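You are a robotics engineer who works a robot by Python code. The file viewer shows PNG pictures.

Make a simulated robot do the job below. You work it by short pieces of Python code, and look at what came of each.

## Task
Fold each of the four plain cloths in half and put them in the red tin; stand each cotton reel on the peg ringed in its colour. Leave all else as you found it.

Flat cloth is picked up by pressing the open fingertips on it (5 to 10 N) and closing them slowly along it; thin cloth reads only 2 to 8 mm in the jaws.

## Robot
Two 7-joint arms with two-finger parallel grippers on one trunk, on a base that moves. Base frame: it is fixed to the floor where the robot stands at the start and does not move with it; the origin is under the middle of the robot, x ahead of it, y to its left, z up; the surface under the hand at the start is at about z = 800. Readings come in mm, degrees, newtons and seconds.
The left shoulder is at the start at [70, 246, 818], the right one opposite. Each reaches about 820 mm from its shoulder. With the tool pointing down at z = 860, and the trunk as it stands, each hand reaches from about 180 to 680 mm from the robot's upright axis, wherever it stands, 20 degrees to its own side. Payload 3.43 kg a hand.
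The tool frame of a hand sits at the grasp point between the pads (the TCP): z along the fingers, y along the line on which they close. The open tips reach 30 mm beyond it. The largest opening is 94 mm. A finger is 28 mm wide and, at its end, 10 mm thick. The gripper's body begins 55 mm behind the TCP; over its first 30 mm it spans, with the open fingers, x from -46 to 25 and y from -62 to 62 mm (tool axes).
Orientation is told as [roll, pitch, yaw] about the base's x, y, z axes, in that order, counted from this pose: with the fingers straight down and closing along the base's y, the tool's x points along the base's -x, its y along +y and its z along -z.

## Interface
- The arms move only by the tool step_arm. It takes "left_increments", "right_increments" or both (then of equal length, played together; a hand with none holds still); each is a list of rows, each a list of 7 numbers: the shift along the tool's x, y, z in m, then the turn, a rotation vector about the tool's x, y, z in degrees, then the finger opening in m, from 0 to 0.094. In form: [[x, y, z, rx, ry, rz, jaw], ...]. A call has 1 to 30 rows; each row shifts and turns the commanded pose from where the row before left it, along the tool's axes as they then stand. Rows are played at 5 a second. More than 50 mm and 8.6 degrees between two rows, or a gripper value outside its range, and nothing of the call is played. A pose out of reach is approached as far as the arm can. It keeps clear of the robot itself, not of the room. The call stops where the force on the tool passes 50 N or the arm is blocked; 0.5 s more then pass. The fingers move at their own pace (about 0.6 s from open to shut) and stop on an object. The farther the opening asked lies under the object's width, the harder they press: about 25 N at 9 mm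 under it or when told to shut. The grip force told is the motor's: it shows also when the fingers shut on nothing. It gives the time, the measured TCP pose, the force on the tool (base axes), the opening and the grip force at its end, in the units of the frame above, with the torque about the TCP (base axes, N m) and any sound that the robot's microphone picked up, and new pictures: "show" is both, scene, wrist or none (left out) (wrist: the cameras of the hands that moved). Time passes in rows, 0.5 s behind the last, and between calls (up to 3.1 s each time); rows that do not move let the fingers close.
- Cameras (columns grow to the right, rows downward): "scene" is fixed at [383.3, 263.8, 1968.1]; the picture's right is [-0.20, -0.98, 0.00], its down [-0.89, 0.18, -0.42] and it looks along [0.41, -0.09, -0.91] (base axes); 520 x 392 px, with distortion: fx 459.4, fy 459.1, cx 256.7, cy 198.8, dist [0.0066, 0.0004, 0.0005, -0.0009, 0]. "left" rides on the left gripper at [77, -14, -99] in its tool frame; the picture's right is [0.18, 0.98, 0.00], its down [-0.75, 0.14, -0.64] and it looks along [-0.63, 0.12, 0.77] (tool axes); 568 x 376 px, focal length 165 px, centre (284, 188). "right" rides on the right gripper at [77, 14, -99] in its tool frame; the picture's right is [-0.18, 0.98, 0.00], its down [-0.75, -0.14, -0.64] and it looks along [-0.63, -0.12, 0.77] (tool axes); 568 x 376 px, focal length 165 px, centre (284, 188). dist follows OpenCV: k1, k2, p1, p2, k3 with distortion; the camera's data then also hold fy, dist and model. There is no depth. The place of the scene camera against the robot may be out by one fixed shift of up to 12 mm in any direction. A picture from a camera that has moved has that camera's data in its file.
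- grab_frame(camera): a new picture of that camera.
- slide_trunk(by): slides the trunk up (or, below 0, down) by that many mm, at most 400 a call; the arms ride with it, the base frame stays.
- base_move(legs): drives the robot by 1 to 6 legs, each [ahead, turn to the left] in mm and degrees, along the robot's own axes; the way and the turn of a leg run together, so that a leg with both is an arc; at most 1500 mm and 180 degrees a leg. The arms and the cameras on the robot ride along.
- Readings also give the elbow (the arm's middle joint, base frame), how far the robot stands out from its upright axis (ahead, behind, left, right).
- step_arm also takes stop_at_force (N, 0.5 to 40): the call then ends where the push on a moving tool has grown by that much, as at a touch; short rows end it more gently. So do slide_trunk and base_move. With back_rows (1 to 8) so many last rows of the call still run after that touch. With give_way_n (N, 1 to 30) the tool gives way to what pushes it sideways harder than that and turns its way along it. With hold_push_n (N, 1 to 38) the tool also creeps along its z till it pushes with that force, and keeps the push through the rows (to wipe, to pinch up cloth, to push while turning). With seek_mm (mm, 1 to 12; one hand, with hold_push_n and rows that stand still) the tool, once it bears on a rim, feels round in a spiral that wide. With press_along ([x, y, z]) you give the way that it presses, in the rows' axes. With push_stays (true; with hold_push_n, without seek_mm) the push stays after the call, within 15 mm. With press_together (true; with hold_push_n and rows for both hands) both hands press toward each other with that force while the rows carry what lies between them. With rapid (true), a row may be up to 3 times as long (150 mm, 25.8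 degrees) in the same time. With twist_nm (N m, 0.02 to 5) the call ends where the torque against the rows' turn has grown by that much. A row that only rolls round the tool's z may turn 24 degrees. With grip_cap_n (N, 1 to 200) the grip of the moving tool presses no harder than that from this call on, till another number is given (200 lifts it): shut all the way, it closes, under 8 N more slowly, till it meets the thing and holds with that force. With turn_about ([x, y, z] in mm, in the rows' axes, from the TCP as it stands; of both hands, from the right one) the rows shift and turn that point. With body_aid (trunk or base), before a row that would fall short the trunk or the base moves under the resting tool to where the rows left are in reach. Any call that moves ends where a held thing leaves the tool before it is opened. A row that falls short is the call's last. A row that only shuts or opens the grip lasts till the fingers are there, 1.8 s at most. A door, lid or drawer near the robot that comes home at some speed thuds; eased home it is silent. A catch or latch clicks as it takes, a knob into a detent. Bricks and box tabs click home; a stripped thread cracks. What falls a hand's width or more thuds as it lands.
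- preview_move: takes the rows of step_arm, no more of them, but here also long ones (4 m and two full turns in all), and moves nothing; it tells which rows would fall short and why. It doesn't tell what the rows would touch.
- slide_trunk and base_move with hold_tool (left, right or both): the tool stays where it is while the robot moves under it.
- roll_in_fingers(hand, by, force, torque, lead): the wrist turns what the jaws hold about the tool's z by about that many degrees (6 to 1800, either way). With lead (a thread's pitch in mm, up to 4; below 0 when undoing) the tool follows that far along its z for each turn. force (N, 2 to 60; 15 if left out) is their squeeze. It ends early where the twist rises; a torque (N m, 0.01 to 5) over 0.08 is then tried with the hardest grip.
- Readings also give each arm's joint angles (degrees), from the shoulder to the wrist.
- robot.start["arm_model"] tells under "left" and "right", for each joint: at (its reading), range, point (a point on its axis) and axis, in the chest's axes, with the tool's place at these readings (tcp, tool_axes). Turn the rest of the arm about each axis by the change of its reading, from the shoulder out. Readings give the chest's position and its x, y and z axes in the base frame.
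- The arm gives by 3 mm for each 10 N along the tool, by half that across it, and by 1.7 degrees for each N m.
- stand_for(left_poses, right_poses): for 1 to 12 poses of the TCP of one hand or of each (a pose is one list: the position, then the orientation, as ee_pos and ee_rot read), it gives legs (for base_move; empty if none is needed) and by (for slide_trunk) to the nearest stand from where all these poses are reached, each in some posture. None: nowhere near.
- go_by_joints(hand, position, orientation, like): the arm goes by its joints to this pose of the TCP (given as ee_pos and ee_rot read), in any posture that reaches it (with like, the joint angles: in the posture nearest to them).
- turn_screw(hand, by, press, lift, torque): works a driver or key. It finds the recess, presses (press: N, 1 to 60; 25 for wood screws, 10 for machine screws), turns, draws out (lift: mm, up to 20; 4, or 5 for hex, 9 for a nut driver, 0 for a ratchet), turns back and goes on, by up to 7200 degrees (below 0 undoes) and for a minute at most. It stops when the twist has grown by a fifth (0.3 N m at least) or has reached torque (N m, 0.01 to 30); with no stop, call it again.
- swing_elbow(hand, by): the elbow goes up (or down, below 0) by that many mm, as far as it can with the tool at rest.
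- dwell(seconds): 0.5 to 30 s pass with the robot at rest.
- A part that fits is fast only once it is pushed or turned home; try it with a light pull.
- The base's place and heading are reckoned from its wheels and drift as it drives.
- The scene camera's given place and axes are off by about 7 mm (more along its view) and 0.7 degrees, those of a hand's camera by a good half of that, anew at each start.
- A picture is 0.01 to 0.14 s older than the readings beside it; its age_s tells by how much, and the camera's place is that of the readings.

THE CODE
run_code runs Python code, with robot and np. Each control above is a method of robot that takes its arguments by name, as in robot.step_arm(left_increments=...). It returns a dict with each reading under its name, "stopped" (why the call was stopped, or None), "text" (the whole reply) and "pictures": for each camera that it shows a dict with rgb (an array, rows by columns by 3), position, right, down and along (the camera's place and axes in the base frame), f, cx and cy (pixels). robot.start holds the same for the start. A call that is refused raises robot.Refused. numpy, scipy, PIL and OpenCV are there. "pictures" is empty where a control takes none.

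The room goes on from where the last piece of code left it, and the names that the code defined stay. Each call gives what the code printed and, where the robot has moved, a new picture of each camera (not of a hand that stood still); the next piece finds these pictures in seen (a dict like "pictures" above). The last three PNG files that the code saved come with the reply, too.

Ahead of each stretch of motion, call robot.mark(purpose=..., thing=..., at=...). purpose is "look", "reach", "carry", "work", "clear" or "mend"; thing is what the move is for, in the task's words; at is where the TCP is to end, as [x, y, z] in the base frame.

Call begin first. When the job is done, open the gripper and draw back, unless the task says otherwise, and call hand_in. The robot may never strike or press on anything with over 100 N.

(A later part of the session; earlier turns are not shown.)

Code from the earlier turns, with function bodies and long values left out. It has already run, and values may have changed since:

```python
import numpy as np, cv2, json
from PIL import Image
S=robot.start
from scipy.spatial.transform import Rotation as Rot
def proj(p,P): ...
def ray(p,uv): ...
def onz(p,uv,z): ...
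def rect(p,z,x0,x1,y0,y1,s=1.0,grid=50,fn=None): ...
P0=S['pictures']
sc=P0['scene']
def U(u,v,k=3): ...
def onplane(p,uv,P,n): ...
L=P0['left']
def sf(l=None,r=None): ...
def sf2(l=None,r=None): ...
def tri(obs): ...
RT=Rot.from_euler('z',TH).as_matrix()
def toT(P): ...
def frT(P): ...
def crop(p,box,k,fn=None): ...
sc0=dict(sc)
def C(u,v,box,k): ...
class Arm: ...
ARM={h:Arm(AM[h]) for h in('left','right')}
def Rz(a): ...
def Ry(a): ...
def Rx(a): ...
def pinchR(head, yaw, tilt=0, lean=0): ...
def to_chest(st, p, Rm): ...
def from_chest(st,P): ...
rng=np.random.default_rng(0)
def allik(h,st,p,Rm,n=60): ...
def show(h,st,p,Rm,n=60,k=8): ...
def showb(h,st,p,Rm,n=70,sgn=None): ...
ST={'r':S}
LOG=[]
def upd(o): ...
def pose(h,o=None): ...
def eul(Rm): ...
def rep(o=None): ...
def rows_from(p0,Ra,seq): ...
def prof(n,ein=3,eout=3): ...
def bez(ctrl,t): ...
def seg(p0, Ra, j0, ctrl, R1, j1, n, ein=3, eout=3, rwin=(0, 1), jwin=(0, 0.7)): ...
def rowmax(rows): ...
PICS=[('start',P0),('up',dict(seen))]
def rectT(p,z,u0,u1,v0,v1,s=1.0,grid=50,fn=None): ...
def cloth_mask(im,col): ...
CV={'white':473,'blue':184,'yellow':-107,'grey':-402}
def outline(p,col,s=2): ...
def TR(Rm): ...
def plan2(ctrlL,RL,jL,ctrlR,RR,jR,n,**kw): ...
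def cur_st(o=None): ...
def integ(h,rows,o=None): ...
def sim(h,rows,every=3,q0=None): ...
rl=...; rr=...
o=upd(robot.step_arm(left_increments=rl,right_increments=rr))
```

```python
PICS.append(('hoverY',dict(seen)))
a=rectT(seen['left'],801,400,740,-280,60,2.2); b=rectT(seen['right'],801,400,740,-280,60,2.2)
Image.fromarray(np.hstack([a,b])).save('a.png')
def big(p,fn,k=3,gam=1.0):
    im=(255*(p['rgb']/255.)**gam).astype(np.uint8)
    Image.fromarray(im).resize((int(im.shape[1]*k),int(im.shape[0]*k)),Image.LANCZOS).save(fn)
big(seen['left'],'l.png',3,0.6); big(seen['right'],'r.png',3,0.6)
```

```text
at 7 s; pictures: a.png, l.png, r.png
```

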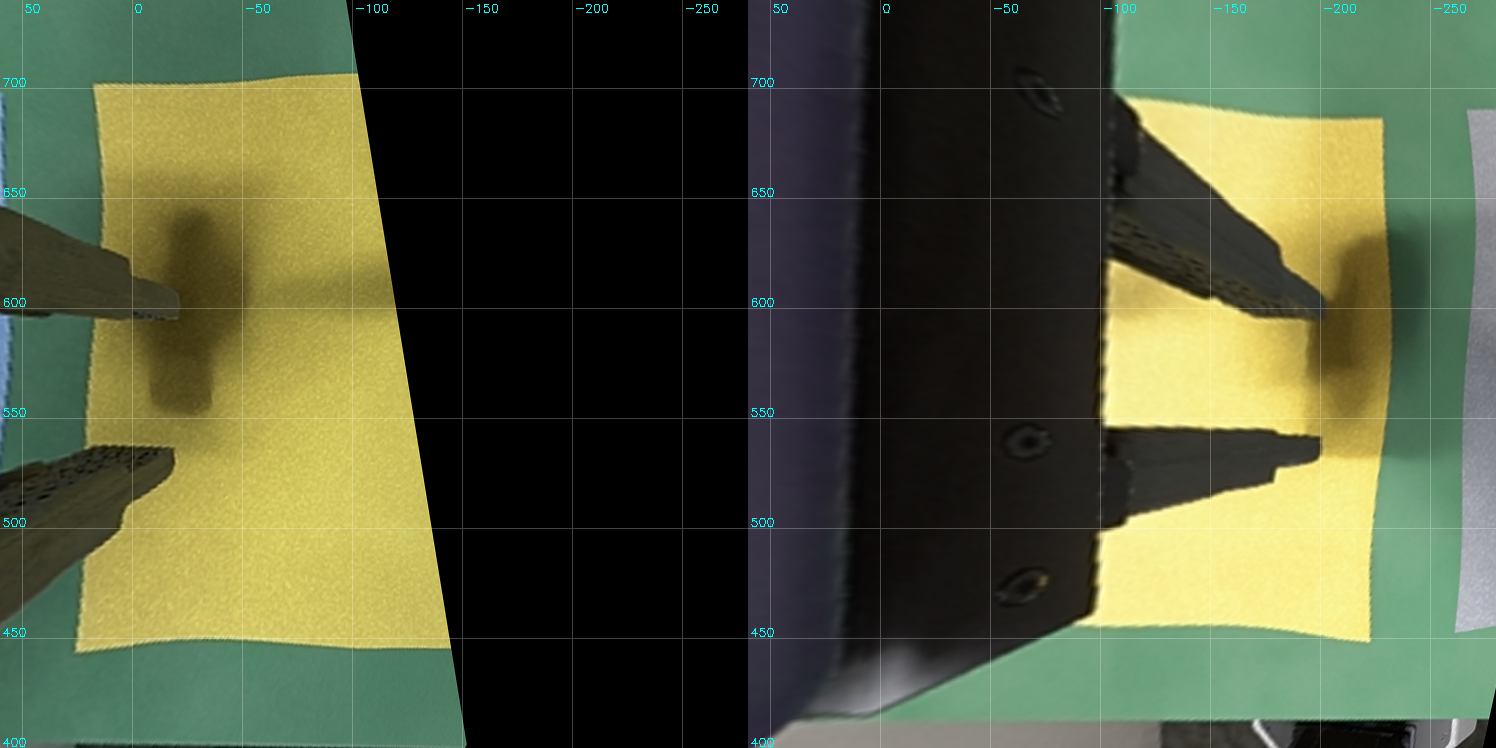

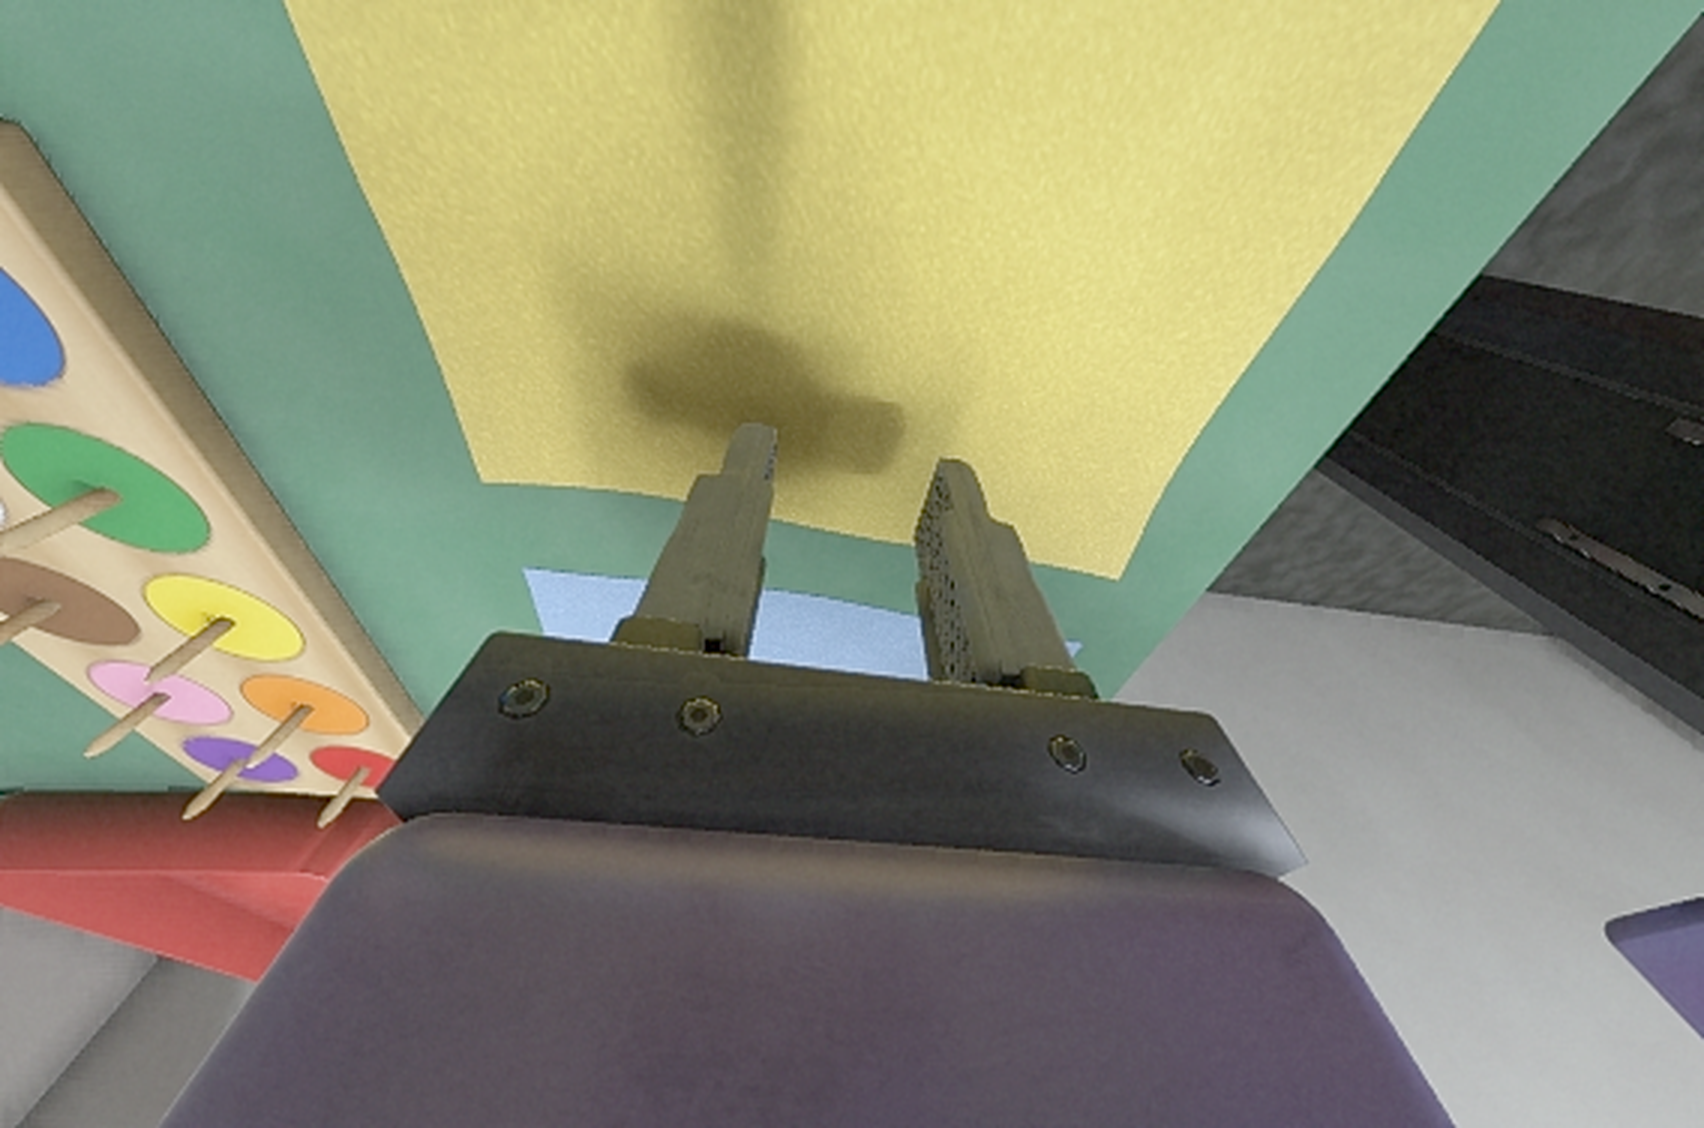

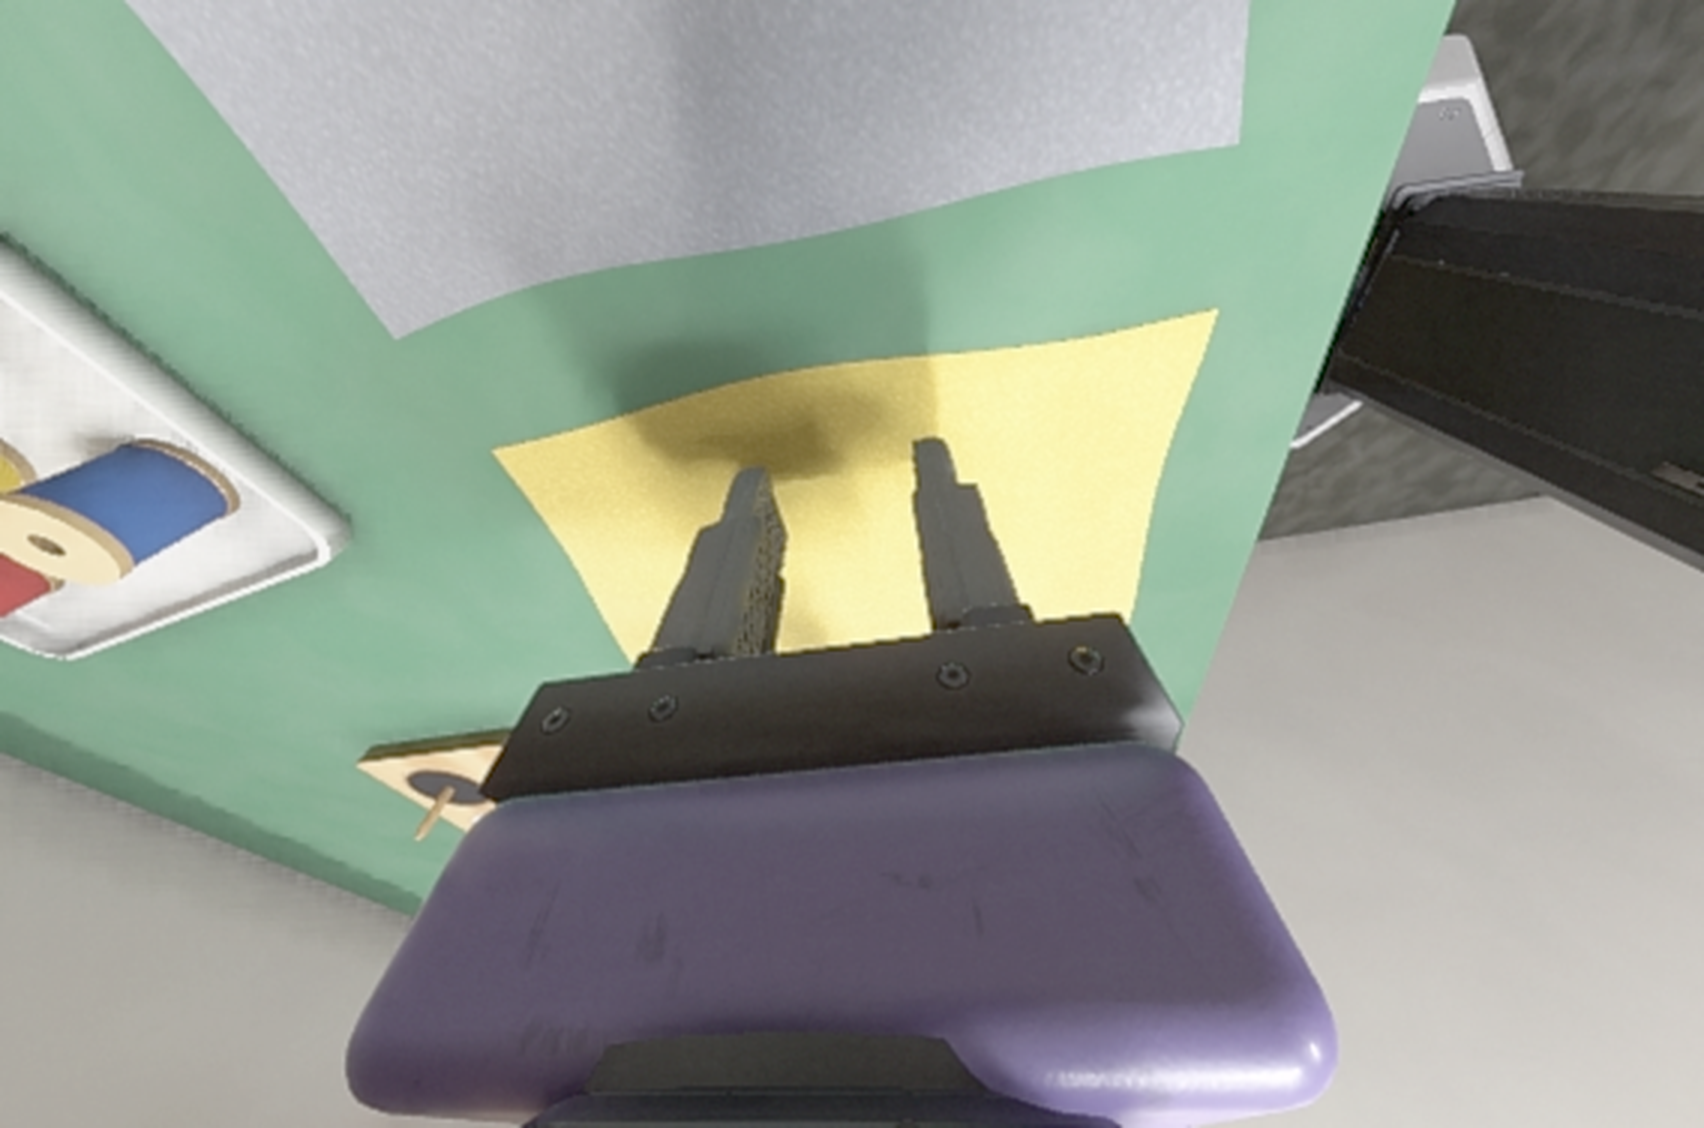

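```python
def azi(p,uv):
    r=ray(p,uv)[:2]; return p['position'][:2],r/np.linalg.norm(r)
Rh,Lh=seen['right'],seen['left']
for nm,p,pts in[('R',Rh,[(1700,208),(1700,300),(1700,510),(1700,568)]),('L',Lh,[(1700,318),(1700,398),(1700,690),(1700,745)])]:
    for q in pts:
        o_,d=azi(p,U(*q)); print(nm,q,[ (o_+d*(X-o_[0])/d[0]).round() for X in (0,-100,-200)])
# tool poses belonging to each picture set
TOOL={'start':{h:pose(h,S) for h in ARM},'up':{h:pose(h,LOG[0]) for h in ARM},'hoverY':{h:pose(h,LOG[1]) for h in ARM}}
for nm,ps in PICS:
    for h in ARM:
        p=ps[h]; t,Rm=TOOL[nm][h]
        print(nm,h,Rm.T@(p['position']-t),np.round(Rm.T@np.array([p['right'],p['down'],p['along']]).T*1000).ravel())
```

```text
R (1700, 208) [array([   0., -129.]), array([-100., -113.]), array([-200.,  -96.])]
R (1700, 300) [array([  0., -80.]), array([-100.,  -55.]), array([-200.,  -29.])]
R (1700, 510) [array([ 0., 36.]), array([-100.,   82.]), array([-200.,  128.])]
R (1700, 568) [array([ 0., 69.]), array([-100.,  121.]), array([-200.,  172.])]
L (1700, 318) [array([   0., -104.]), array([-100., -115.]), array([-200., -126.])]
L (1700, 398) [array([  0., -63.]), array([-100.,  -67.]), array([-200.,  -71.])]
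L (1700, 690) [array([ 0., 76.]), array([-100.,   96.]), array([-200.,  116.])]
L (1700, 745) [array([  0., 101.]), array([-100.,  124.]), array([-200.,  148.])]
start left [  77.2  -14.6 -100.1] [ 185. -755. -629.  983.  142.  118.    1. -640.  768.]
start right [ 77.3  13.9 -98. ] [-183. -754. -631.  983. -140. -118.    0. -642.  767.]
up left [  77.2  -14.7 -100.1] [ 185. -754. -630.  983.  142.  119.   -1. -641.  767.]
up right [ 77.3  13.9 -98.1] [-183. -755. -630.  983. -140. -118.    1. -641.  768.]
hoverY left [ 77.6 -14.5 -99.9] [ 185. -753. -631.  983.  141.  120.   -1. -642.  766.]
hoverY right [ 77.1  15.1 -97.8] [-184. -753. -631.  983. -142. -117.   -2. -642.  767.]
at 7 s; pictures: none, as the robot has not moved
```

```python
from scipy.optimize import least_squares
CORN={}
for col,cs in {'white':[(692,595),(686,346),(436,354),(440,603)],'blue':[(691,304),(686,54),(435,62),(440,312)],'yellow':[(692,14),(686,-235),(436,-229),(440,21)],'grey':[(690,-277),(684,-529),(434,-522),(440,-271)]}.items():
    for i,c in enumerate(cs): CORN[col+str(i)]=frT((*c,801))
bx=(182,185)
DISC={k:onz(sc,C(*q,bx,10),812) for k,q in {'purple':(254,490),'pink':(478,424),'brown':(697,357),'white':(914,292),'black':(1128,227),'red':(316,703),'orange':(543,633),'yellow':(767,565),'green':(988,495),'blue':(1208,428)}.items()}
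def greenness(im):
    f=im.astype(np.float32)+8; g=np.log(f[...,1])*2-np.log(f[...,0])-np.log(f[...,2])
    return g
def findcorner(p,col,uv0,win=14):
    im=p['rgb']; H,W=im.shape[:2]; u,v=np.round(uv0).astype(int)
    if u<5 or v<5 or u>W-6 or v>H-6: return None
    x0,y0=max(u-win,0),max(v-win,0); sub=im[y0:v+win+1,x0:u+win+1].astype(np.float32)
    g=(sub[...,0]+sub[...,2]*(col!='yellow'))  # cloths are far redder than the green top
    c=cv2.goodFeaturesToTrack(g,3,0.3,5,blockSize=3)
    if c is None: return None
    c=c[:,0]; c=c[np.argmin(np.linalg.norm(c+[x0,y0]-uv0,axis=1))]
    pt=np.array([[c]],np.float32); cv2.cornerSubPix(g,pt,(4,4),(-1,-1),(3,40,0.01))
    return pt[0,0]+[x0,y0]
def montage(items,fn,win=14,k=5,ncol=10):
    tiles=[]
    for p,uv,lab in items:
        M=np.array([[k,0,(win-uv[0])*k+k/2],[0,k,(win-uv[1])*k+k/2]],np.float32)
        t=cv2.warpAffine(p['rgb'],M,((2*win+1)*k,)*2,flags=cv2.INTER_CUBIC); c=int(win*k+k/2)
        cv2.circle(t,(c,c),2,(255,0,0),-1); cv2.putText(t,lab,(2,11),0,0.38,(255,0,255),1); tiles.append(t)
    while len(tiles)%ncol: tiles.append(np.zeros_like(tiles[0]))
    Image.fromarray(np.vstack([np.hstack(tiles[i:i+ncol]) for i in range(0,len(tiles),ncol)])).save(fn)
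VIEWS={'sc':(sc0,'scene')}
for nm,ps in PICS:
    for h in ARM: VIEWS[nm+h[0]]=(ps[h],h)
cand=[]
for vn,(p,cam) in VIEWS.items():
    for cn,X in CORN.items():
        if (X-p['position'])@p['along']<20: continue
        uv=findcorner(p,cn[:-1],proj(p,X))
        if uv is not None: cand.append((vn,cn,uv))
montage([(VIEWS[v][0],uv,f'{i} {v} {c[0]}{c[-1]}') for i,(v,c,uv) in enumerate(cand)],'a.png')
```

```text
at 7 s; pictures: a.png
```

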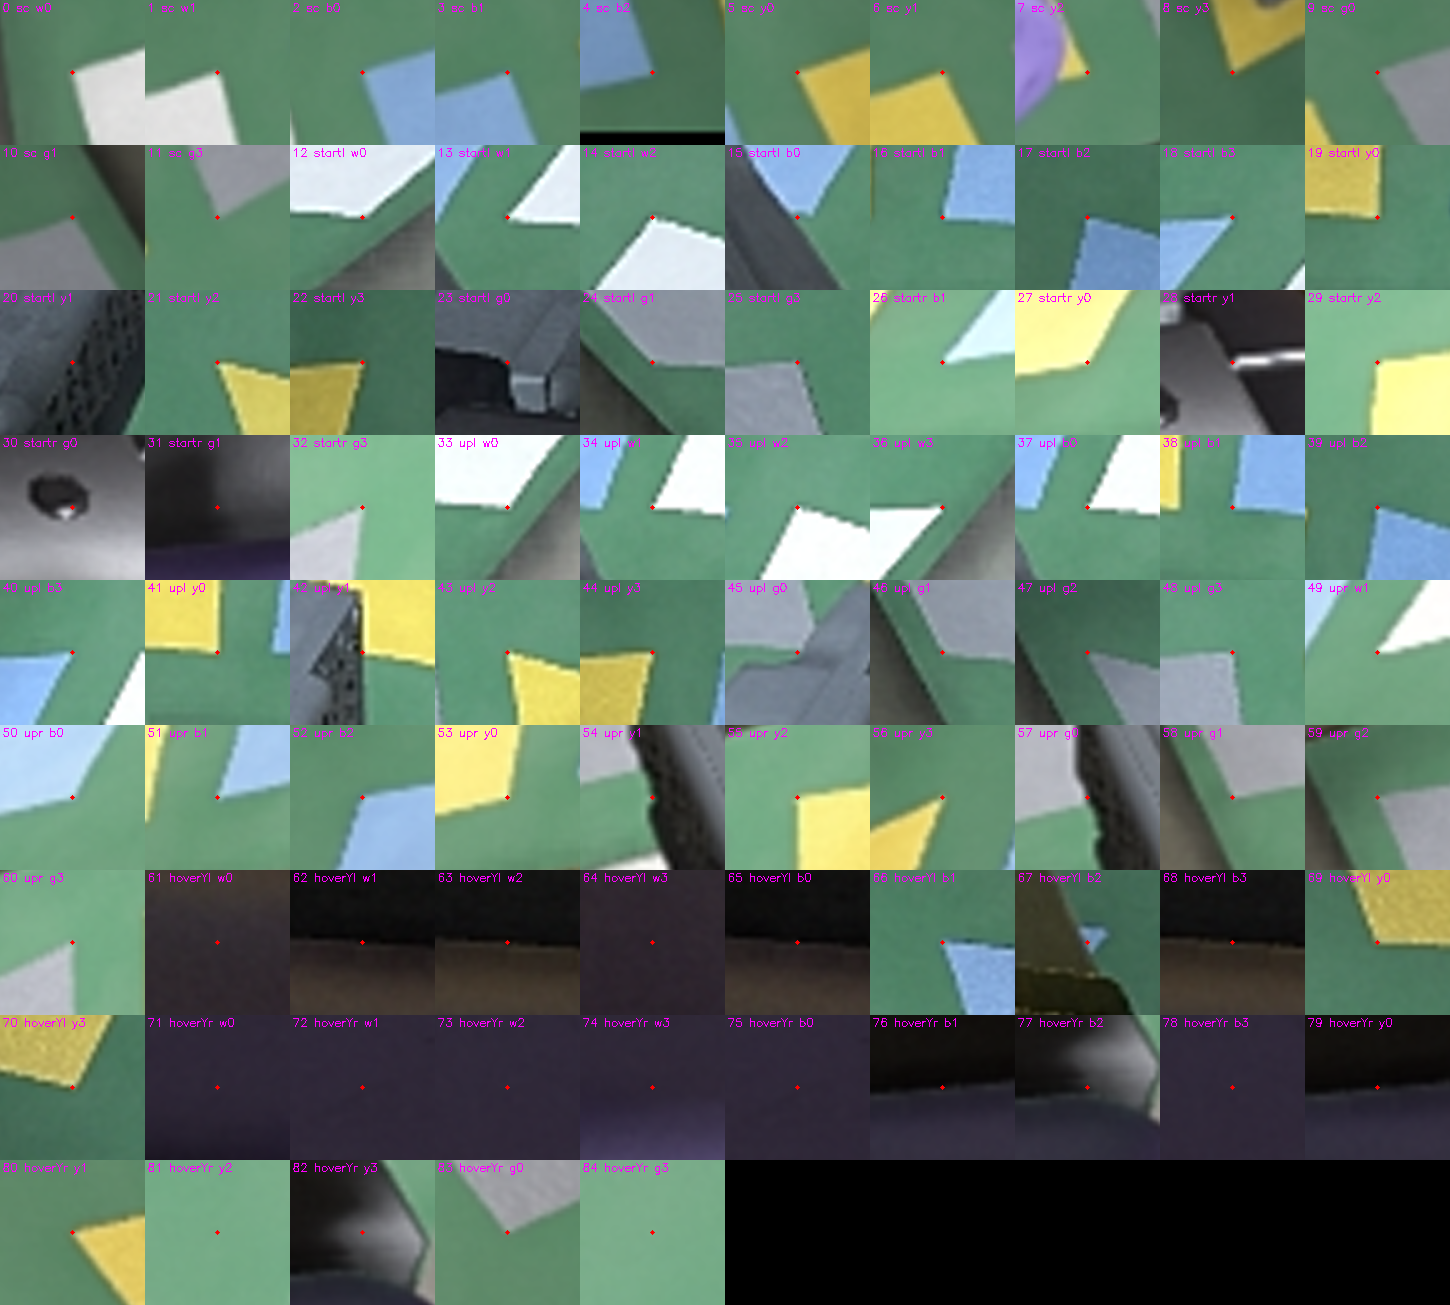

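```python
good=list(range(0,15))+[16,17,18,19,21,22,24,25,26,27,29,32,33,34,35,36,38,39,40,41,43,44,46,47,48,49,50,51,52,53,55,56,58,59,60,66,69,70,80,83]
OBS=[cand[i] for i in good]
OBS.append(('hoverYr','yellow2',findcorner(Rh,'yellow',U(1217,310)))); OBS.append(('hoverYr','grey3',findcorner(Rh,'grey',U(1239,144))))
def patch(p,X,half=40,s=4):
    g=np.arange(-half,half+1e-6,1/s); A,B=np.meshgrid(g,g,indexing='ij')
    P=np.stack([X[0]+A,X[1]+B,np.full_like(A,X[2])],-1); uv=proj(p,P).astype(np.float32)
    H,W=p['rgb'].shape[:2]; valid=(uv[...,0]>1)&(uv[...,0]<W-2)&(uv[...,1]>1)&(uv[...,1]<H-2)
    return cv2.remap(np.ascontiguousarray(p['rgb']),uv[...,0],uv[...,1],cv2.INTER_CUBIC),valid,g
def circlefit(p,X,r0=26,dr=9,half=45,s=4,tol=1.0):
    # edge points along radii in a plan view at the height of X, robust circle fit
    im,valid,g=patch(p,X,half,s); f=cv2.GaussianBlur(im.astype(np.float32),(0,0),1.5)
    c=np.zeros(2); r=r0
    for it in range(3):
        an=np.linspace(0,2*np.pi,90,endpoint=False); d=dr if it==0 else min(dr,3.5); rs=np.arange(r-d,r+d,0.2)
        A=c[0]+np.outer(np.cos(an),rs); B=c[1]+np.outer(np.sin(an),rs)
        mx=((B+half)*s).astype(np.float32); my=((A+half)*s).astype(np.float32)
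        pr=cv2.remap(f,mx,my,cv2.INTER_LINEAR); ok=cv2.remap(valid.astype(np.uint8),mx,my,cv2.INTER_NEAREST).min(1)>0
        gr=np.linalg.norm(pr[:,4:]-pr[:,:-4],axis=2); k=gr.argmax(1)+2
        E=np.c_[A[np.arange(90),k],B[np.arange(90),k]][ok&(gr.max(1)>3)]
        if len(E)<15: return None
        best=None
        for t in range(150):
            q=E[rng.choice(len(E),3,replace=False)]
            try: so=np.linalg.solve(np.c_[2*q,np.ones(3)],(q**2).sum(1))
            except: continue
            cc=so[:2]; rr=np.sqrt(max(so[2]+cc@cc,0))
            if abs(rr-r0)>0.15*r0: continue
            inl=np.abs(np.linalg.norm(E-cc,axis=1)-rr)<tol
            if best is None or inl.sum()>best.sum(): best=inl
        if best is None: return None
        q=E[best]; so=np.linalg.lstsq(np.c_[2*q,np.ones(len(q))],(q**2).sum(1),rcond=None)[0]; c=so[:2]; r=np.sqrt(so[2]+c@c)
    return np.array([X[0]+c[0],X[1]+c[1],X[2]]),r,best.sum()
cd=[]
for vn,(p,cam) in VIEWS.items():
    for cn,X in DISC.items():
        o_=circlefit(p,X)
        if o_ and o_[2]>48: cd.append((vn,'d_'+cn,proj(p,o_[0]),o_[1],o_[2]))
montage([(VIEWS[c[0]][0],c[2],f'{i} {c[0]} {c[3]:.0f} {c[4]}') for i,c in enumerate(cd)],'a.png',win=24,k=3)
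def blob(p,uv,r=9):
    u,v=np.round(uv).astype(int); return p['rgb'][v-r:v+r+1,u-r:u+r+1]
a=crop(Lh,(160,130,420,275),5); b=crop(Rh,(160,130,420,275),5)
Image.fromarray((255*(np.vstack([a,b])/255.)**0.55).astype(np.uint8)).save('b.png')
```

```text
at 7 s; pictures: a.png, b.png
```

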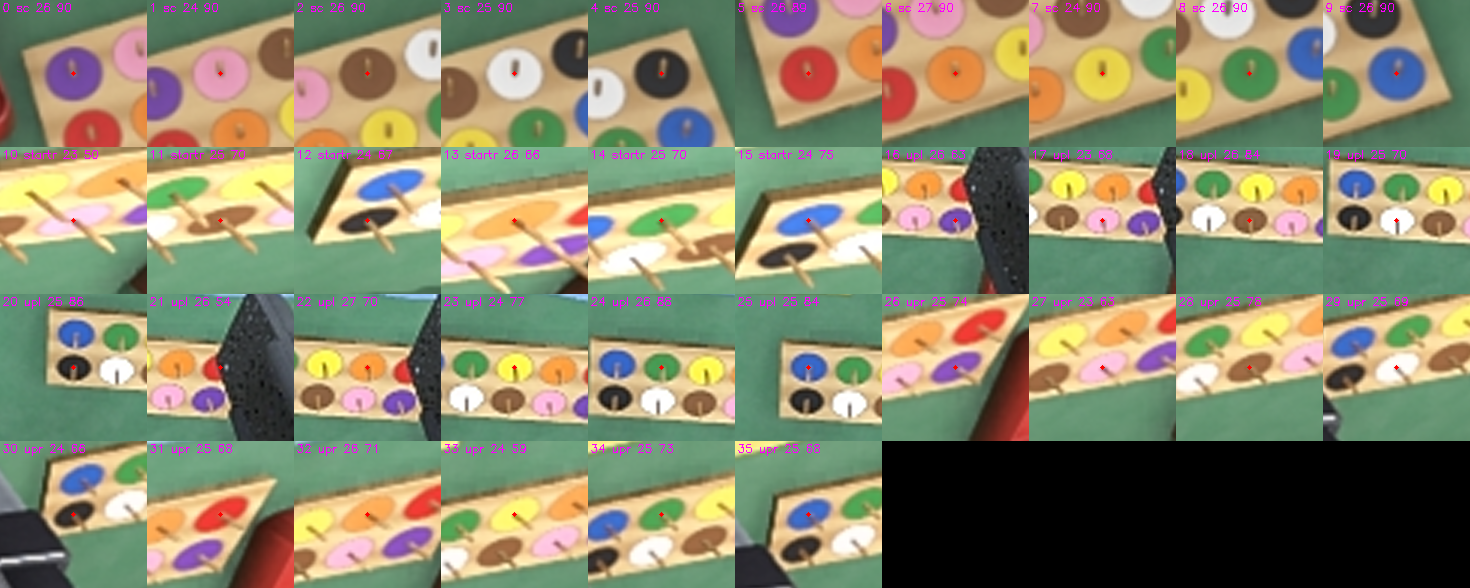

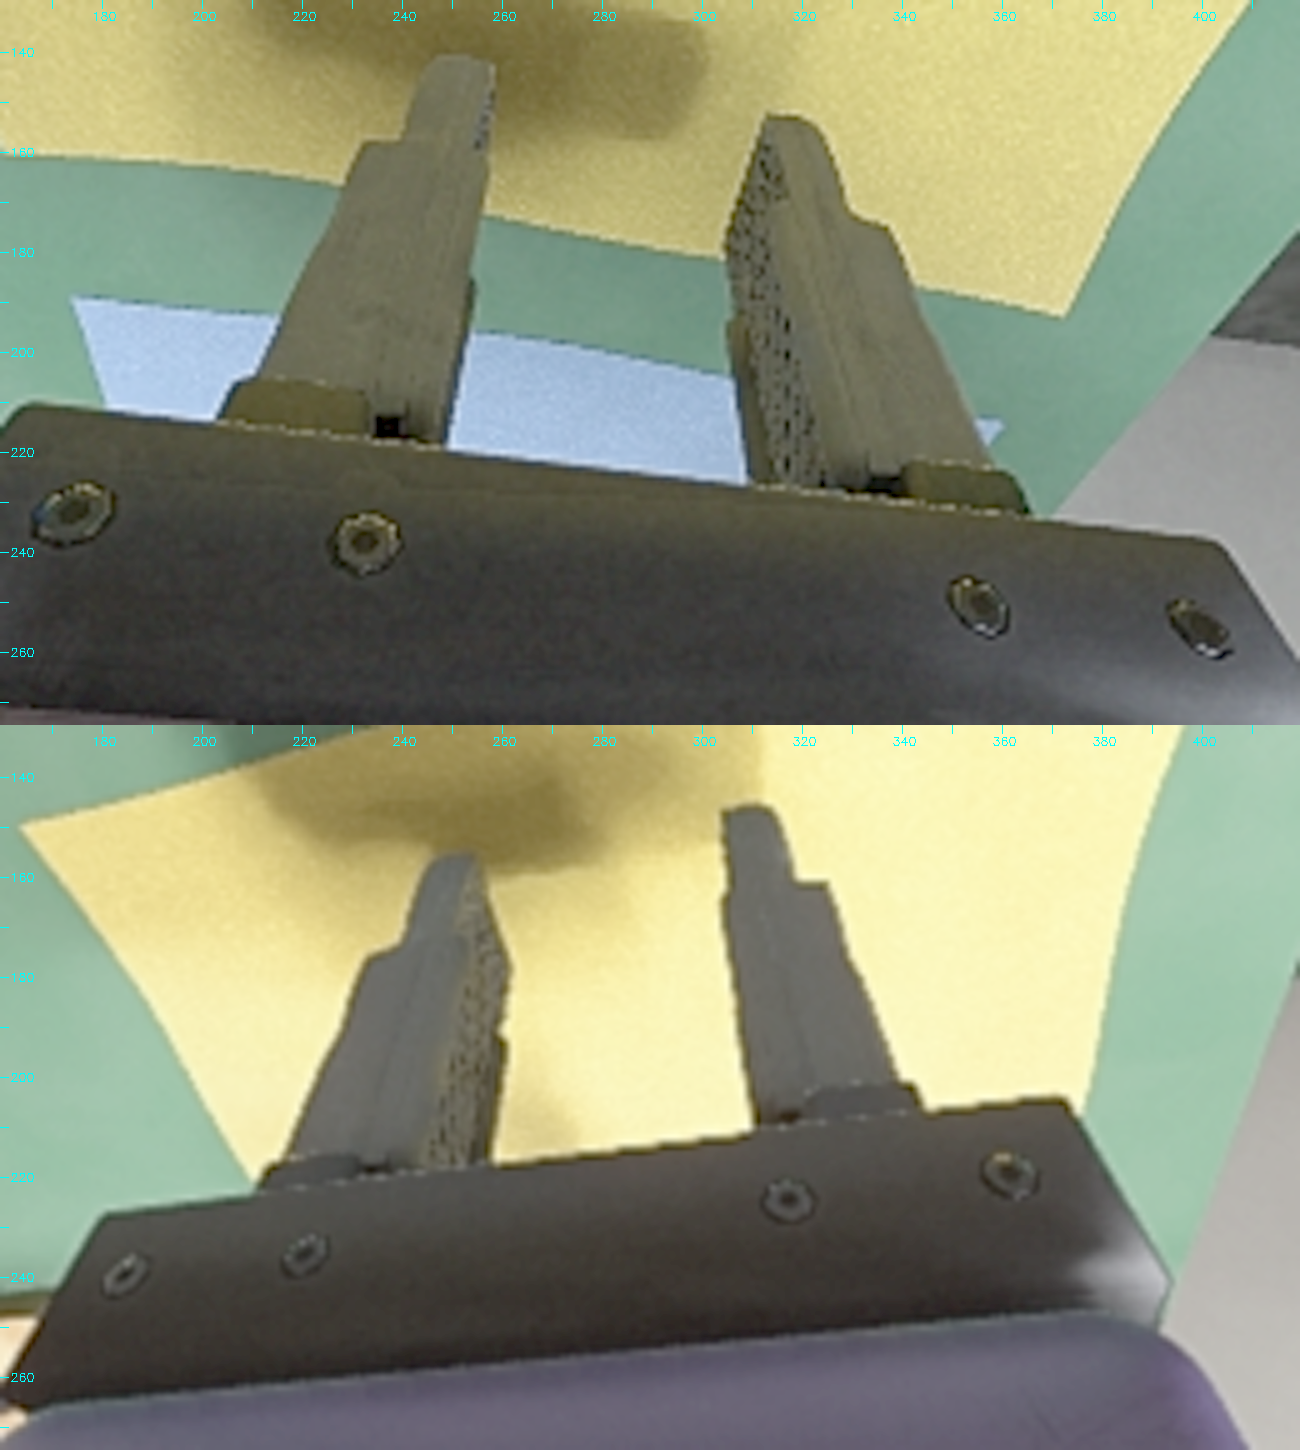

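```python
OBS+= [(c[0],c[1],c[2]) for i,c in enumerate(cd) if i!=21]
bx=(160,130)
GR={'left':{'s':[(73,514),(366,543),(979,606),(1200,629)],'b':[(22,404),(1220,541)],'t':[(494,62),(765,115)],'f':[(1,(725,240))]},
    'right':{'s':[(125,549),(305,529),(789,475),(1010,450)],'b':[(104,489),(1070,373)],'t':[(474,128),(722,80)],'f':[(-1,(512,240))]}}
def corr(p,d):
    M=np.array([p['right'],p['down'],p['along']]).T; M=Rot.from_matrix(M).as_matrix()
    q=dict(p); q['position']=np.asarray(p['position'])+M@d[:3]; M2=M@Rot.from_rotvec(d[3:6],degrees=True).as_matrix()
    q['right'],q['down'],q['along']=M2.T; return q
def intool(p,t,Rm):
    q=dict(p); q['position']=Rm.T@(p['position']-t)
    for k in('right','down','along'): q[k]=Rm.T@p[k]
    return q
CT={h:intool(PICS[1][1][h],*TOOL['up'][h]) for h in ARM}
names=sorted(set(o[1] for o in OBS)); X0={**CORN,**{'d_'+k:v for k,v in DISC.items()}}
vh=[v for v in VIEWS if v!='sc']
def unpack(x):
    D={'scene':x[0:6],'left':x[6:12],'right':x[12:18]}; zt,zb=x[18:20]; g=x[20:28]
    P={n:np.r_[x[28+2*i:30+2*i],zb if n.startswith('d_') else zt] for i,n in enumerate(names)}
    k=28+2*len(names); E={v:x[k+6*i:k+6*i+6] for i,v in enumerate(vh)}
    return D,P,g,E
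def resid(x,pr=False):
    D,P,g,E=unpack(x); r=[]
    cams={v:corr(corr(p,E[v]) if v in E else p,D[c]) for v,(p,c) in VIEWS.items()}
    for v,n,uv in OBS:
        e=proj(cams[v],P[n])-uv; r+=list(e/0.3)
        if pr and np.abs(e).max()>0.7: print(v,n,e)
    sx,sz,sa,sb,bxx,by,bz,tx=g
    for h in ARM:
        c=corr(CT[h],D[h]); G=GR[h]
        pts=[((sx,y,sz),q,0.5) for y,q in zip((-sa,-sb,sb,sa),G['s'])]+[((bxx,y,bz),q,1.0) for y,q in zip((-by,by),G['b'])]+[((tx,y,30),q,0.7) for y,q in zip((-22,22),G['t'])]+[((-tx,22*s_,30),q,1.5) for s_,q in G['f']]
        for X,q,sg in pts:
            e=proj(c,X)-C(*q,bx,5); r+=list(e/sg)
            if pr: print(h,np.round(X,1),e)
    r+=list(D['scene']/[9,9,12,.7,.7,.7])+list(D['left']/[4,4,6,.5,.5,.5])+list(D['right']/[4,4,6,.5,.5,.5])+[(tx-14)/1.5,(bxx-25)/3]
    for v in E: r+=list(E[v]/[.6,.6,.6,.08,.08,.08])
    return np.array(r)
x0=np.r_[np.zeros(18),801,812,25,-60,40,20,25,50,-55,14,np.concatenate([X0[n][:2] for n in names]),np.zeros(6*len(vh))]
so=least_squares(resid,x0,loss='soft_l1'); D,PT,g,E=unpack(so.x); resid(so.x,True)
np.set_printoptions(precision=2); print(D,so.x[18:20],g,so.cost); 
cov=np.linalg.inv(so.jac.T@so.jac); print(np.sqrt(np.diag(cov))[:20]); np.set_printoptions(precision=1)
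CAL=D
for n in names: print(n,toT(PT[n]))
```

```text
left [ 25.3 -38.7 -64. ] [ 0.2 -0.1]
left [ 25.3 -21.2 -64. ] [-0.   0.1]
left [ 25.3  21.2 -64. ] [-0. -0.]
left [ 25.3  38.7 -64. ] [-0.  -0.1]
left [ 24.1 -46.6 -55.2] [-0.3  0. ]
left [ 24.1  46.6 -55.2] [-0.5  0.7]
left [ 14.1 -22.   30. ] [0.7 0.6]
left [14.1 22.  30. ] [-0.6 -0.5]
left [-14.1  22.   30. ] [-1.6  1.2]
right [ 25.3 -38.7 -64. ] [-0.1  0. ]
right [ 25.3 -21.2 -64. ] [-0.1  0. ]
right [ 25.3  21.2 -64. ] [-0.1  0.1]
right [ 25.3  38.7 -64. ] [0.3 0.1]
right [ 24.1 -46.6 -55.2] [-0.4 -0.2]
right [ 24.1  46.6 -55.2] [-0.4 -0.6]
right [ 14.1 -22.   30. ] [ 1.3 -0.5]
right [14.1 22.  30. ] [-0.7  0.9]
right [-14.1 -22.   30. ] [1.9 1.3]
{'scene': array([-2.94,  0.17,  8.43,  0.23,  0.08,  0.68]), 'left': array([-0.09, -1.34,  6.74, -0.28,  0.5 , -0.12]), 'right': array([ 3.73,  1.3 , -9.49, -0.03, -0.48,  0.03])} [798.98 812.56] [ 25.33 -63.95  38.75  21.22  24.08  46.6  -55.22  14.13] 23.19657516640641
[4.27 5.54 2.94 0.27 0.2  0.13 0.37 0.84 1.5  0.13 0.12 0.1  0.45 0.85 1.59 0.14 0.11 0.11 1.72 1.89]
blue0 [696.7 308.8 799. ]
blue1 [692.4  59.9 799. ]
blue2 [440.2  66.9 799. ]
blue3 [444.  316.4 799. ]
d_black [871.1 -27.9 812.6]
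d_blue [809.2 -27.9 812.6]
d_brown [871.3  96.1 812.6]
d_green [809.2  34.3 812.6]
d_orange [809.5 158.5 812.6]
d_pink [871.4 158.4 812.6]
d_purple [871.5 220.5 812.6]
d_red [809.6 220.7 812.6]
d_white [871.1  34.4 812.6]
d_yellow [809.2  96.5 812.6]
grey0 [ 695.6 -271.5  799. ]
grey1 [ 690.8 -520.8  799. ]
grey2 [ 440.7 -514.   799. ]
grey3 [ 443.8 -264.4  799. ]
white0 [697.9 598.4 799. ]
white1 [692.5 349.8 799. ]
white2 [439.8 356.9 799. ]
white3 [444.3 607.2 799. ]
yellow0 [696.2  18.8 799. ]
yellow1 [ 691.9 -230.5  799. ]
yellow2 [ 439.6 -223.6  799. ]
yellow3 [443.9  26.3 799. ]
at 7 s; pictures: none, as the robot has not moved
```

```python
def cam(name,ps=None):
    ps=ps or seen; return corr(ps[name],CAL[name])
scC=corr(sc0,CAL['scene'])
def rectT(p,z,u0,u1,v0,v1,s=1.0,grid=50,fn=None):
    q=dict(p)
    for k in('position','right','down','along'): q[k]=toT(p[k])
    return rect(q,z,u0,u1,v0,v1,s,grid,fn)
CV={'white':477,'blue':187,'yellow':-103,'grey':-393}
def outline(p,col,s=2,z=799.5):
    v0,v1=CV[col]-145,CV[col]+145
    im=rectT(p,z,415,720,v0,v1,s,0); m=cloth_mask(im,col).astype(np.uint8)
    m=cv2.morphologyEx(m,cv2.MORPH_OPEN,np.ones((5,5),np.uint8))
    n,lab,stt,cen=cv2.connectedComponentsWithStats(m); i=1+np.argmax(stt[1:,4]); m=lab==i
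    res=[]
    for dv in(90,0,-90):
        c=int((v1-CV[col]-dv)*s); r=np.where(m[:,c])[0]
        if len(r): res.append('v%+d: u %.0f..%.0f mid %.1f'%(dv,720-r.max()/s,720-r.min()/s,720-(r.max()+r.min())/2/s))
    for u in(660,570,480):
        r=int((720-u)*s); c=np.where(m[r])[0]
        if len(c): res.append('u%d: v %.0f..%.0f mid %.1f'%(u,v1-c.max()/s,v1-c.min()/s,v1-(c.max()+c.min())/2/s))
    return ' | '.join(res)
for col in CV: print(col,outline(cam('left',PICS[1][1]),col))
print('Y L',outline(cam('left',PICS[2][1]),'yellow')); print('Y R',outline(cam('right',PICS[2][1]),'yellow'))
bx=(30,165)
cs=[toT(onz(scC,C(*q,bx,8),860)) for q in [(92,450),(1002,72),(1262,665),(283,1095)]]; print(np.array(cs))
print('near bottom',toT(onz(scC,C(400,1105,bx,8),799)),toT(onz(scC,C(1235,728,bx,8),799)))
print('back corners',toT(onz(scC,U(127,565),799)),toT(onz(scC,U(1257,255),799)))
Lu=cam('left',PICS[1][1]);Ru=cam('right',PICS[1][1])
print('front corners',toT(onz(Lu,(507,81),799)),toT(onz(Lu,(67,28),799)),toT(onz(Ru,(233,116),799)))
a=rectT(scC,860,740,1100,240,660,1.8);b=rectT(Lu,860,740,1100,240,660,1.8);c=rectT(Ru,860,740,1100,240,660,1.8)
Image.fromarray(np.hstack([a,b,c])).save('a.png')
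```

```text
white v+90: u 450..696 mid 573.0 | v+0: u 448..702 mid 575.2 | v-90: u 444..692 mid 568.2 | u660: v 348..594 mid 471.2 | u570: v 346..600 mid 472.8 | u480: v 355..602 mid 478.5
blue v+90: u 450..698 mid 573.8 | v+0: u 448..702 mid 574.5 | v-90: u 444..692 mid 568.0 | u660: v 58..305 mid 181.5 | u570: v 55..310 mid 182.2 | u480: v 65..313 mid 189.0
yellow v+90: u 450..696 mid 572.8 | v+0: u 448..701 mid 574.2 | v-90: u 444..692 mid 567.8 | u660: v -200..16 mid -92.5 | u570: v -234..20 mid -107.0 | u480: v -224..23 mid -100.5
grey v+90: u 451..720 mid 585.5 | v+0: u 450..698 mid 573.5 | v-90: u 446..687 mid 566.2 | u660: v -518..-248 mid -382.8 | u570: v -521..-272 mid -396.8 | u480: v -511..-269 mid -390.0
Y L v+90: u 450..696 mid 573.0 | v+0: u 448..669 mid 558.2 | u660: v -104..16 mid -44.5 | u570: v -120..20 mid -49.5 | u480: v -135..23 mid -56.0
Y R v+0: u 448..623 mid 535.5 | v-90: u 444..692 mid 568.5 | u660: v -231..-146 mid -188.5 | u570: v -234..-96 mid -164.5 | u480: v -223..-92 mid -157.2
[[1020.8  618.9  860. ]
 [1065.1  308.8  860. ]
 [ 831.4  277.7  860. ]
 [ 791.3  589.5  860. ]]
near bottom [797.6 575.1 799. ] [836.2 294.5 799. ]
back corners [1155.3  626.2  799. ] [1153.7 -549.9  799. ]
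front corners [400.9 624.2 799. ] [ 401.8 -542.5  799. ] [ 404.5 -545.9  799. ]
at 7 s; pictures: none, as the robot has not moved
```

```python
def move2(ctrlL,RL,jL,ctrlR,RR,jR,n,extra={},**kw):
    rl,rr=plan2(ctrlL,RL,jL,ctrlR,RR,jR,n,**kw)
    return upd(robot.step_arm(left_increments=rl,right_increments=rr,**extra))
def pinch(w0=44,F=7,wait=6):
    rows=[[0,0,0,0,0,0,w0/1000]]*wait+[[0,0,0,0,0,0,max(w,0)/1000] for w in np.arange(w0-4,-3.9,-4)]+[[0,0,0,0,0,0,0]]*2
    return upd(robot.step_arm(left_increments=rows,right_increments=rows,hold_push_n=F))
o=move2([(573,-14,834)],pinchR(-1.6,90),44,[(568,-200,834)],pinchR(-1.6,90),44,4,ein=1,eout=2); rep(o)
robot.mark(purpose='work',thing='yellow cloth',at=list(frT((573,-14,829))))
o=pinch(); rep(o); print(o['text'][:300])
```

```text
t 8.7 stopped None baseT [-0.9 -0. ] -5.6 chest z 1048.1 out [640.0, 270.0, 310.0, 430.0]
  left T [573.1 -14.  834. ] rot [0.1, 0.1, 94.2] F [0.1, 0.5, -1.1] w 43.9 gf 0.0 
      q [126.6, -13.0, 19.2, 71.5, 7.9, -64.3, 138.9] elbT [ 327.  140. 1193.]
  right T [ 567.9 -200.7  834. ] rot [-0.1, -0.3, 94.0] F [0.2, -0.4, 1.0] w 44.0 gf 0.1 
      q [105.6, 26.6, 62.5, 77.3, 83.2, 87.6, 105.1] elbT [ 297. -383. 1108.]
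t 17.9 stopped None baseT [-0.9 -0. ] -5.6 chest z 1048.1 out [640.0, 270.0, 310.0, 430.0]
  left T [572.  -13.9 831. ] rot [0.0, -0.2, 93.8] F [-3.0, 1.8, 6.4] w 1.9 gf 24.8 
      q [126.1, -13.3, 18.9, 71.1, 7.9, -64.2, 138.4] elbT [ 327.  138. 1190.]
  right T [ 567.3 -199.9  831.5] rot [0.1, 0.1, 93.9] F [-1.5, -0.9, 6.5] w 2.2 gf 6.8 
      q [105.1, 25.9, 62.3, 76.5, 83.2, 87.8, 104.9] elbT [ 300. -381. 1106.]
clock: 17.9
left_ee_pos: [570.6, 43.0, 831.0]
left_ee_rot: [0.0, -0.2, 93.8]
left_contact_force: [-3.0, 1.8, 6.4]
left_mean force: [-2.8, 0.98, 6.6]
left_wrist_torque: [-0.13, -0.13, 0.01]
left_width: 1.9
left_finger_force: 24.8
left_joint angles: [126.1, -13.3, 18.9, 71.1, 7.9, -64.2, 138.4]
left_e
at 18 s; pictures: scene, right, left
```

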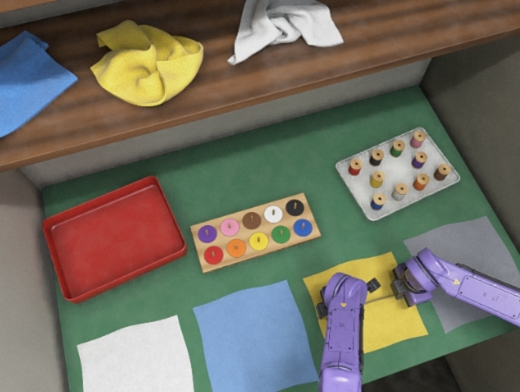

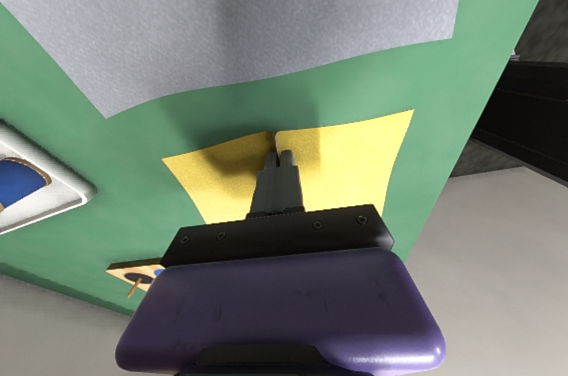

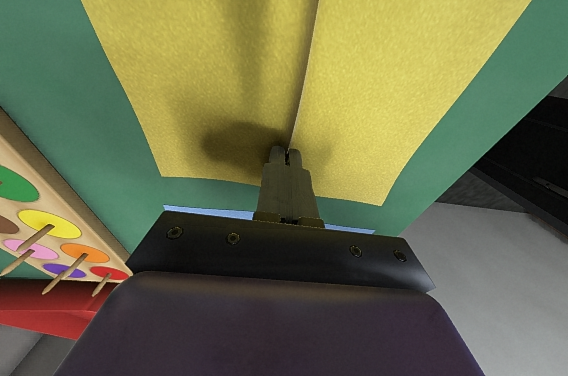

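```python
a=rectT(cam('left'),800,400,740,-280,60,2.2); b=rectT(cam('right'),800,400,740,-280,60,2.2)
Image.fromarray(np.hstack([a,b])).save('p1.png')
a=rectT(scC,860,740,1100,240,660,1.3);b=rectT(Lu,860,740,1100,240,660,1.3);c=rectT(Ru,860,740,1100,240,660,1.3)
Image.fromarray(np.hstack([a,b,c])).save('p2.png')
print(outline(cam('left'),'yellow'));print(outline(cam('right'),'yellow'))
```

```text
v+90: u 462..682 mid 571.8 | v+0: u 461..612 mid 536.2 | u660: v -95..17 mid -39.0 | u570: v -110..-58 mid -83.5 | u480: v -124..22 mid -50.8
v+0: u 462..464 mid 462.5 | v-90: u 460..552 mid 506.0 | u480: v -224..-122 mid -173.2
at 18 s; pictures: p1.png, p2.png
```

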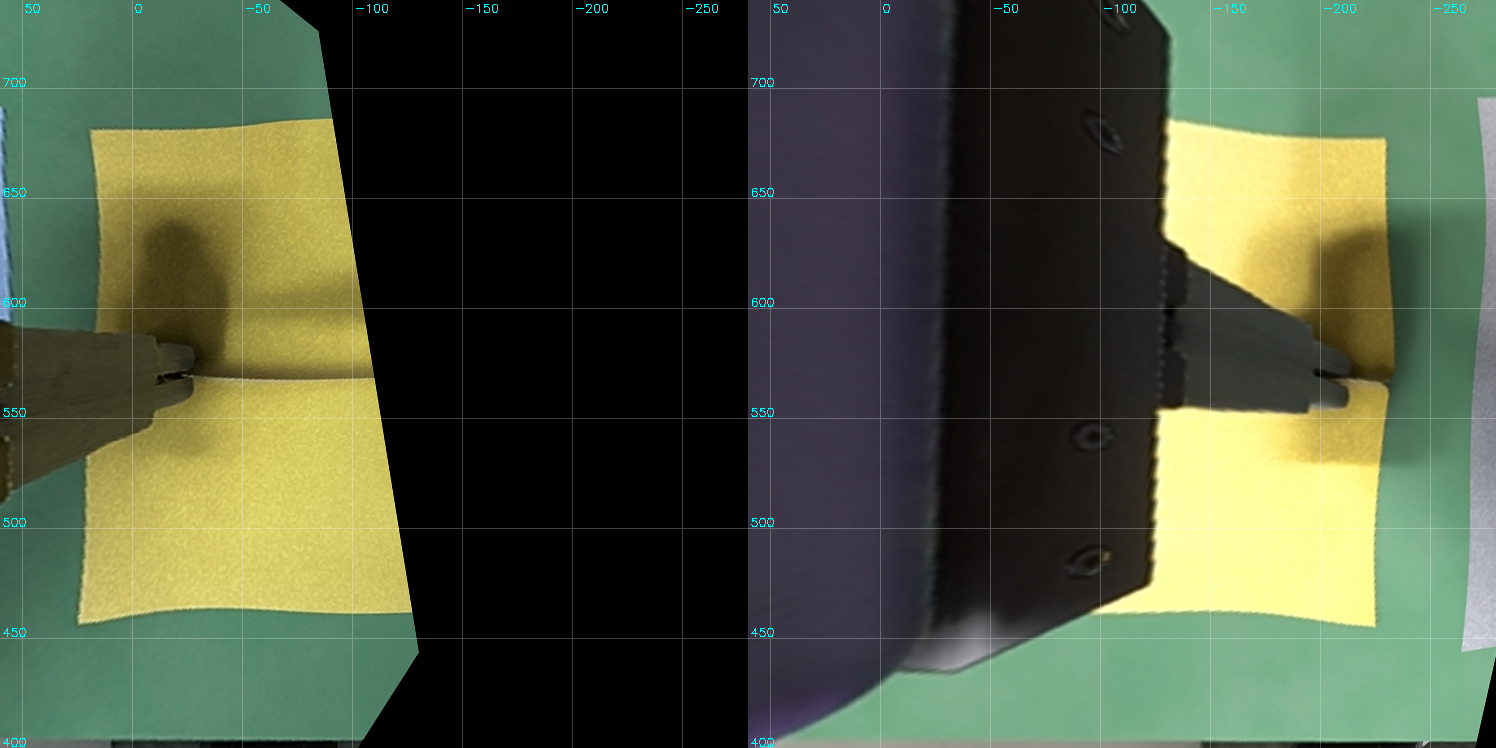

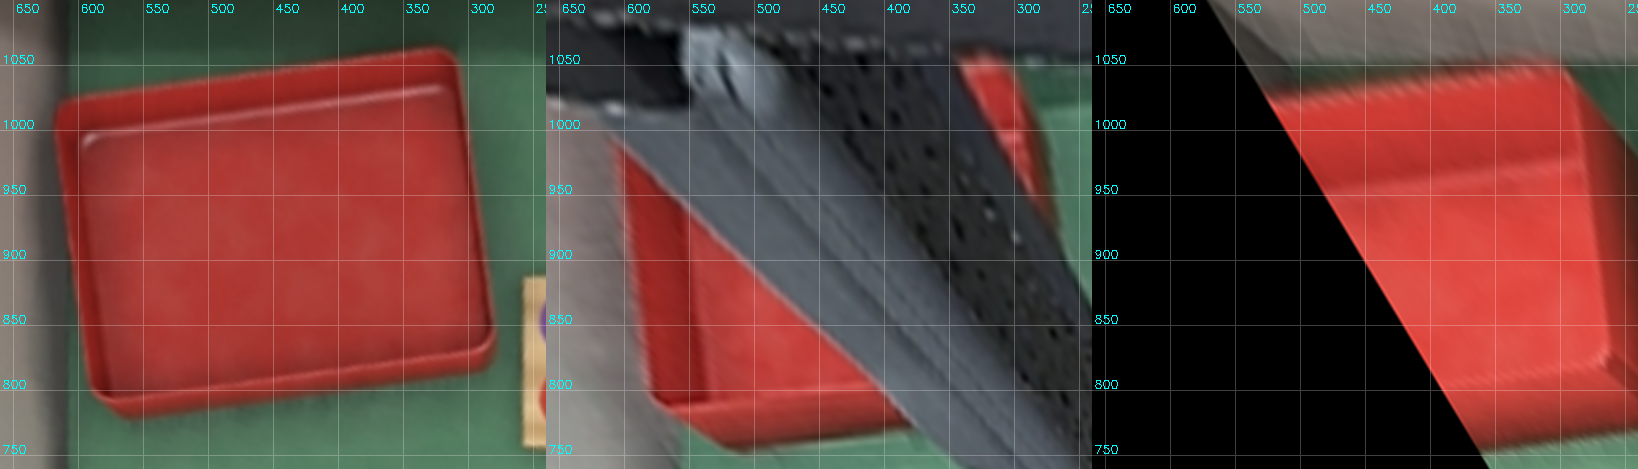

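```python
robot.mark(purpose='work',thing='yellow cloth',at=list(frT((572,-14,1015))))
o=move2([(572,-14,1015)],pinchR(-1.7,90),0,[(567.3,-200,1015)],pinchR(-1.7,90),0,11,jwin=(-1,0)); rep(o)
```

```text
t 20.7 stopped None baseT [-0.9 -0. ] -5.6 chest z 1047.7 out [640.0, 270.0, 310.0, 420.0]
  left T [ 573.2  -13.7 1010.6] rot [0.0, -0.1, 94.3] F [-1.1, -0.9, -2.3] w 1.9 gf 25.1 
      q [140.5, -9.6, 23.7, 63.6, 19.0, -91.5, 147.8] elbT [ 288.  158. 1249.]
  right T [ 568.3 -200.8 1010.9] rot [0.1, -0.2, 94.5] F [0.0, 1.2, 0.6] w 2.2 gf 7.4 
      q [122.6, 23.1, 63.4, 69.3, 86.9, 109.4, 89.4] elbT [ 275. -365. 1186.]
at 21 s; pictures: scene, right, left
```

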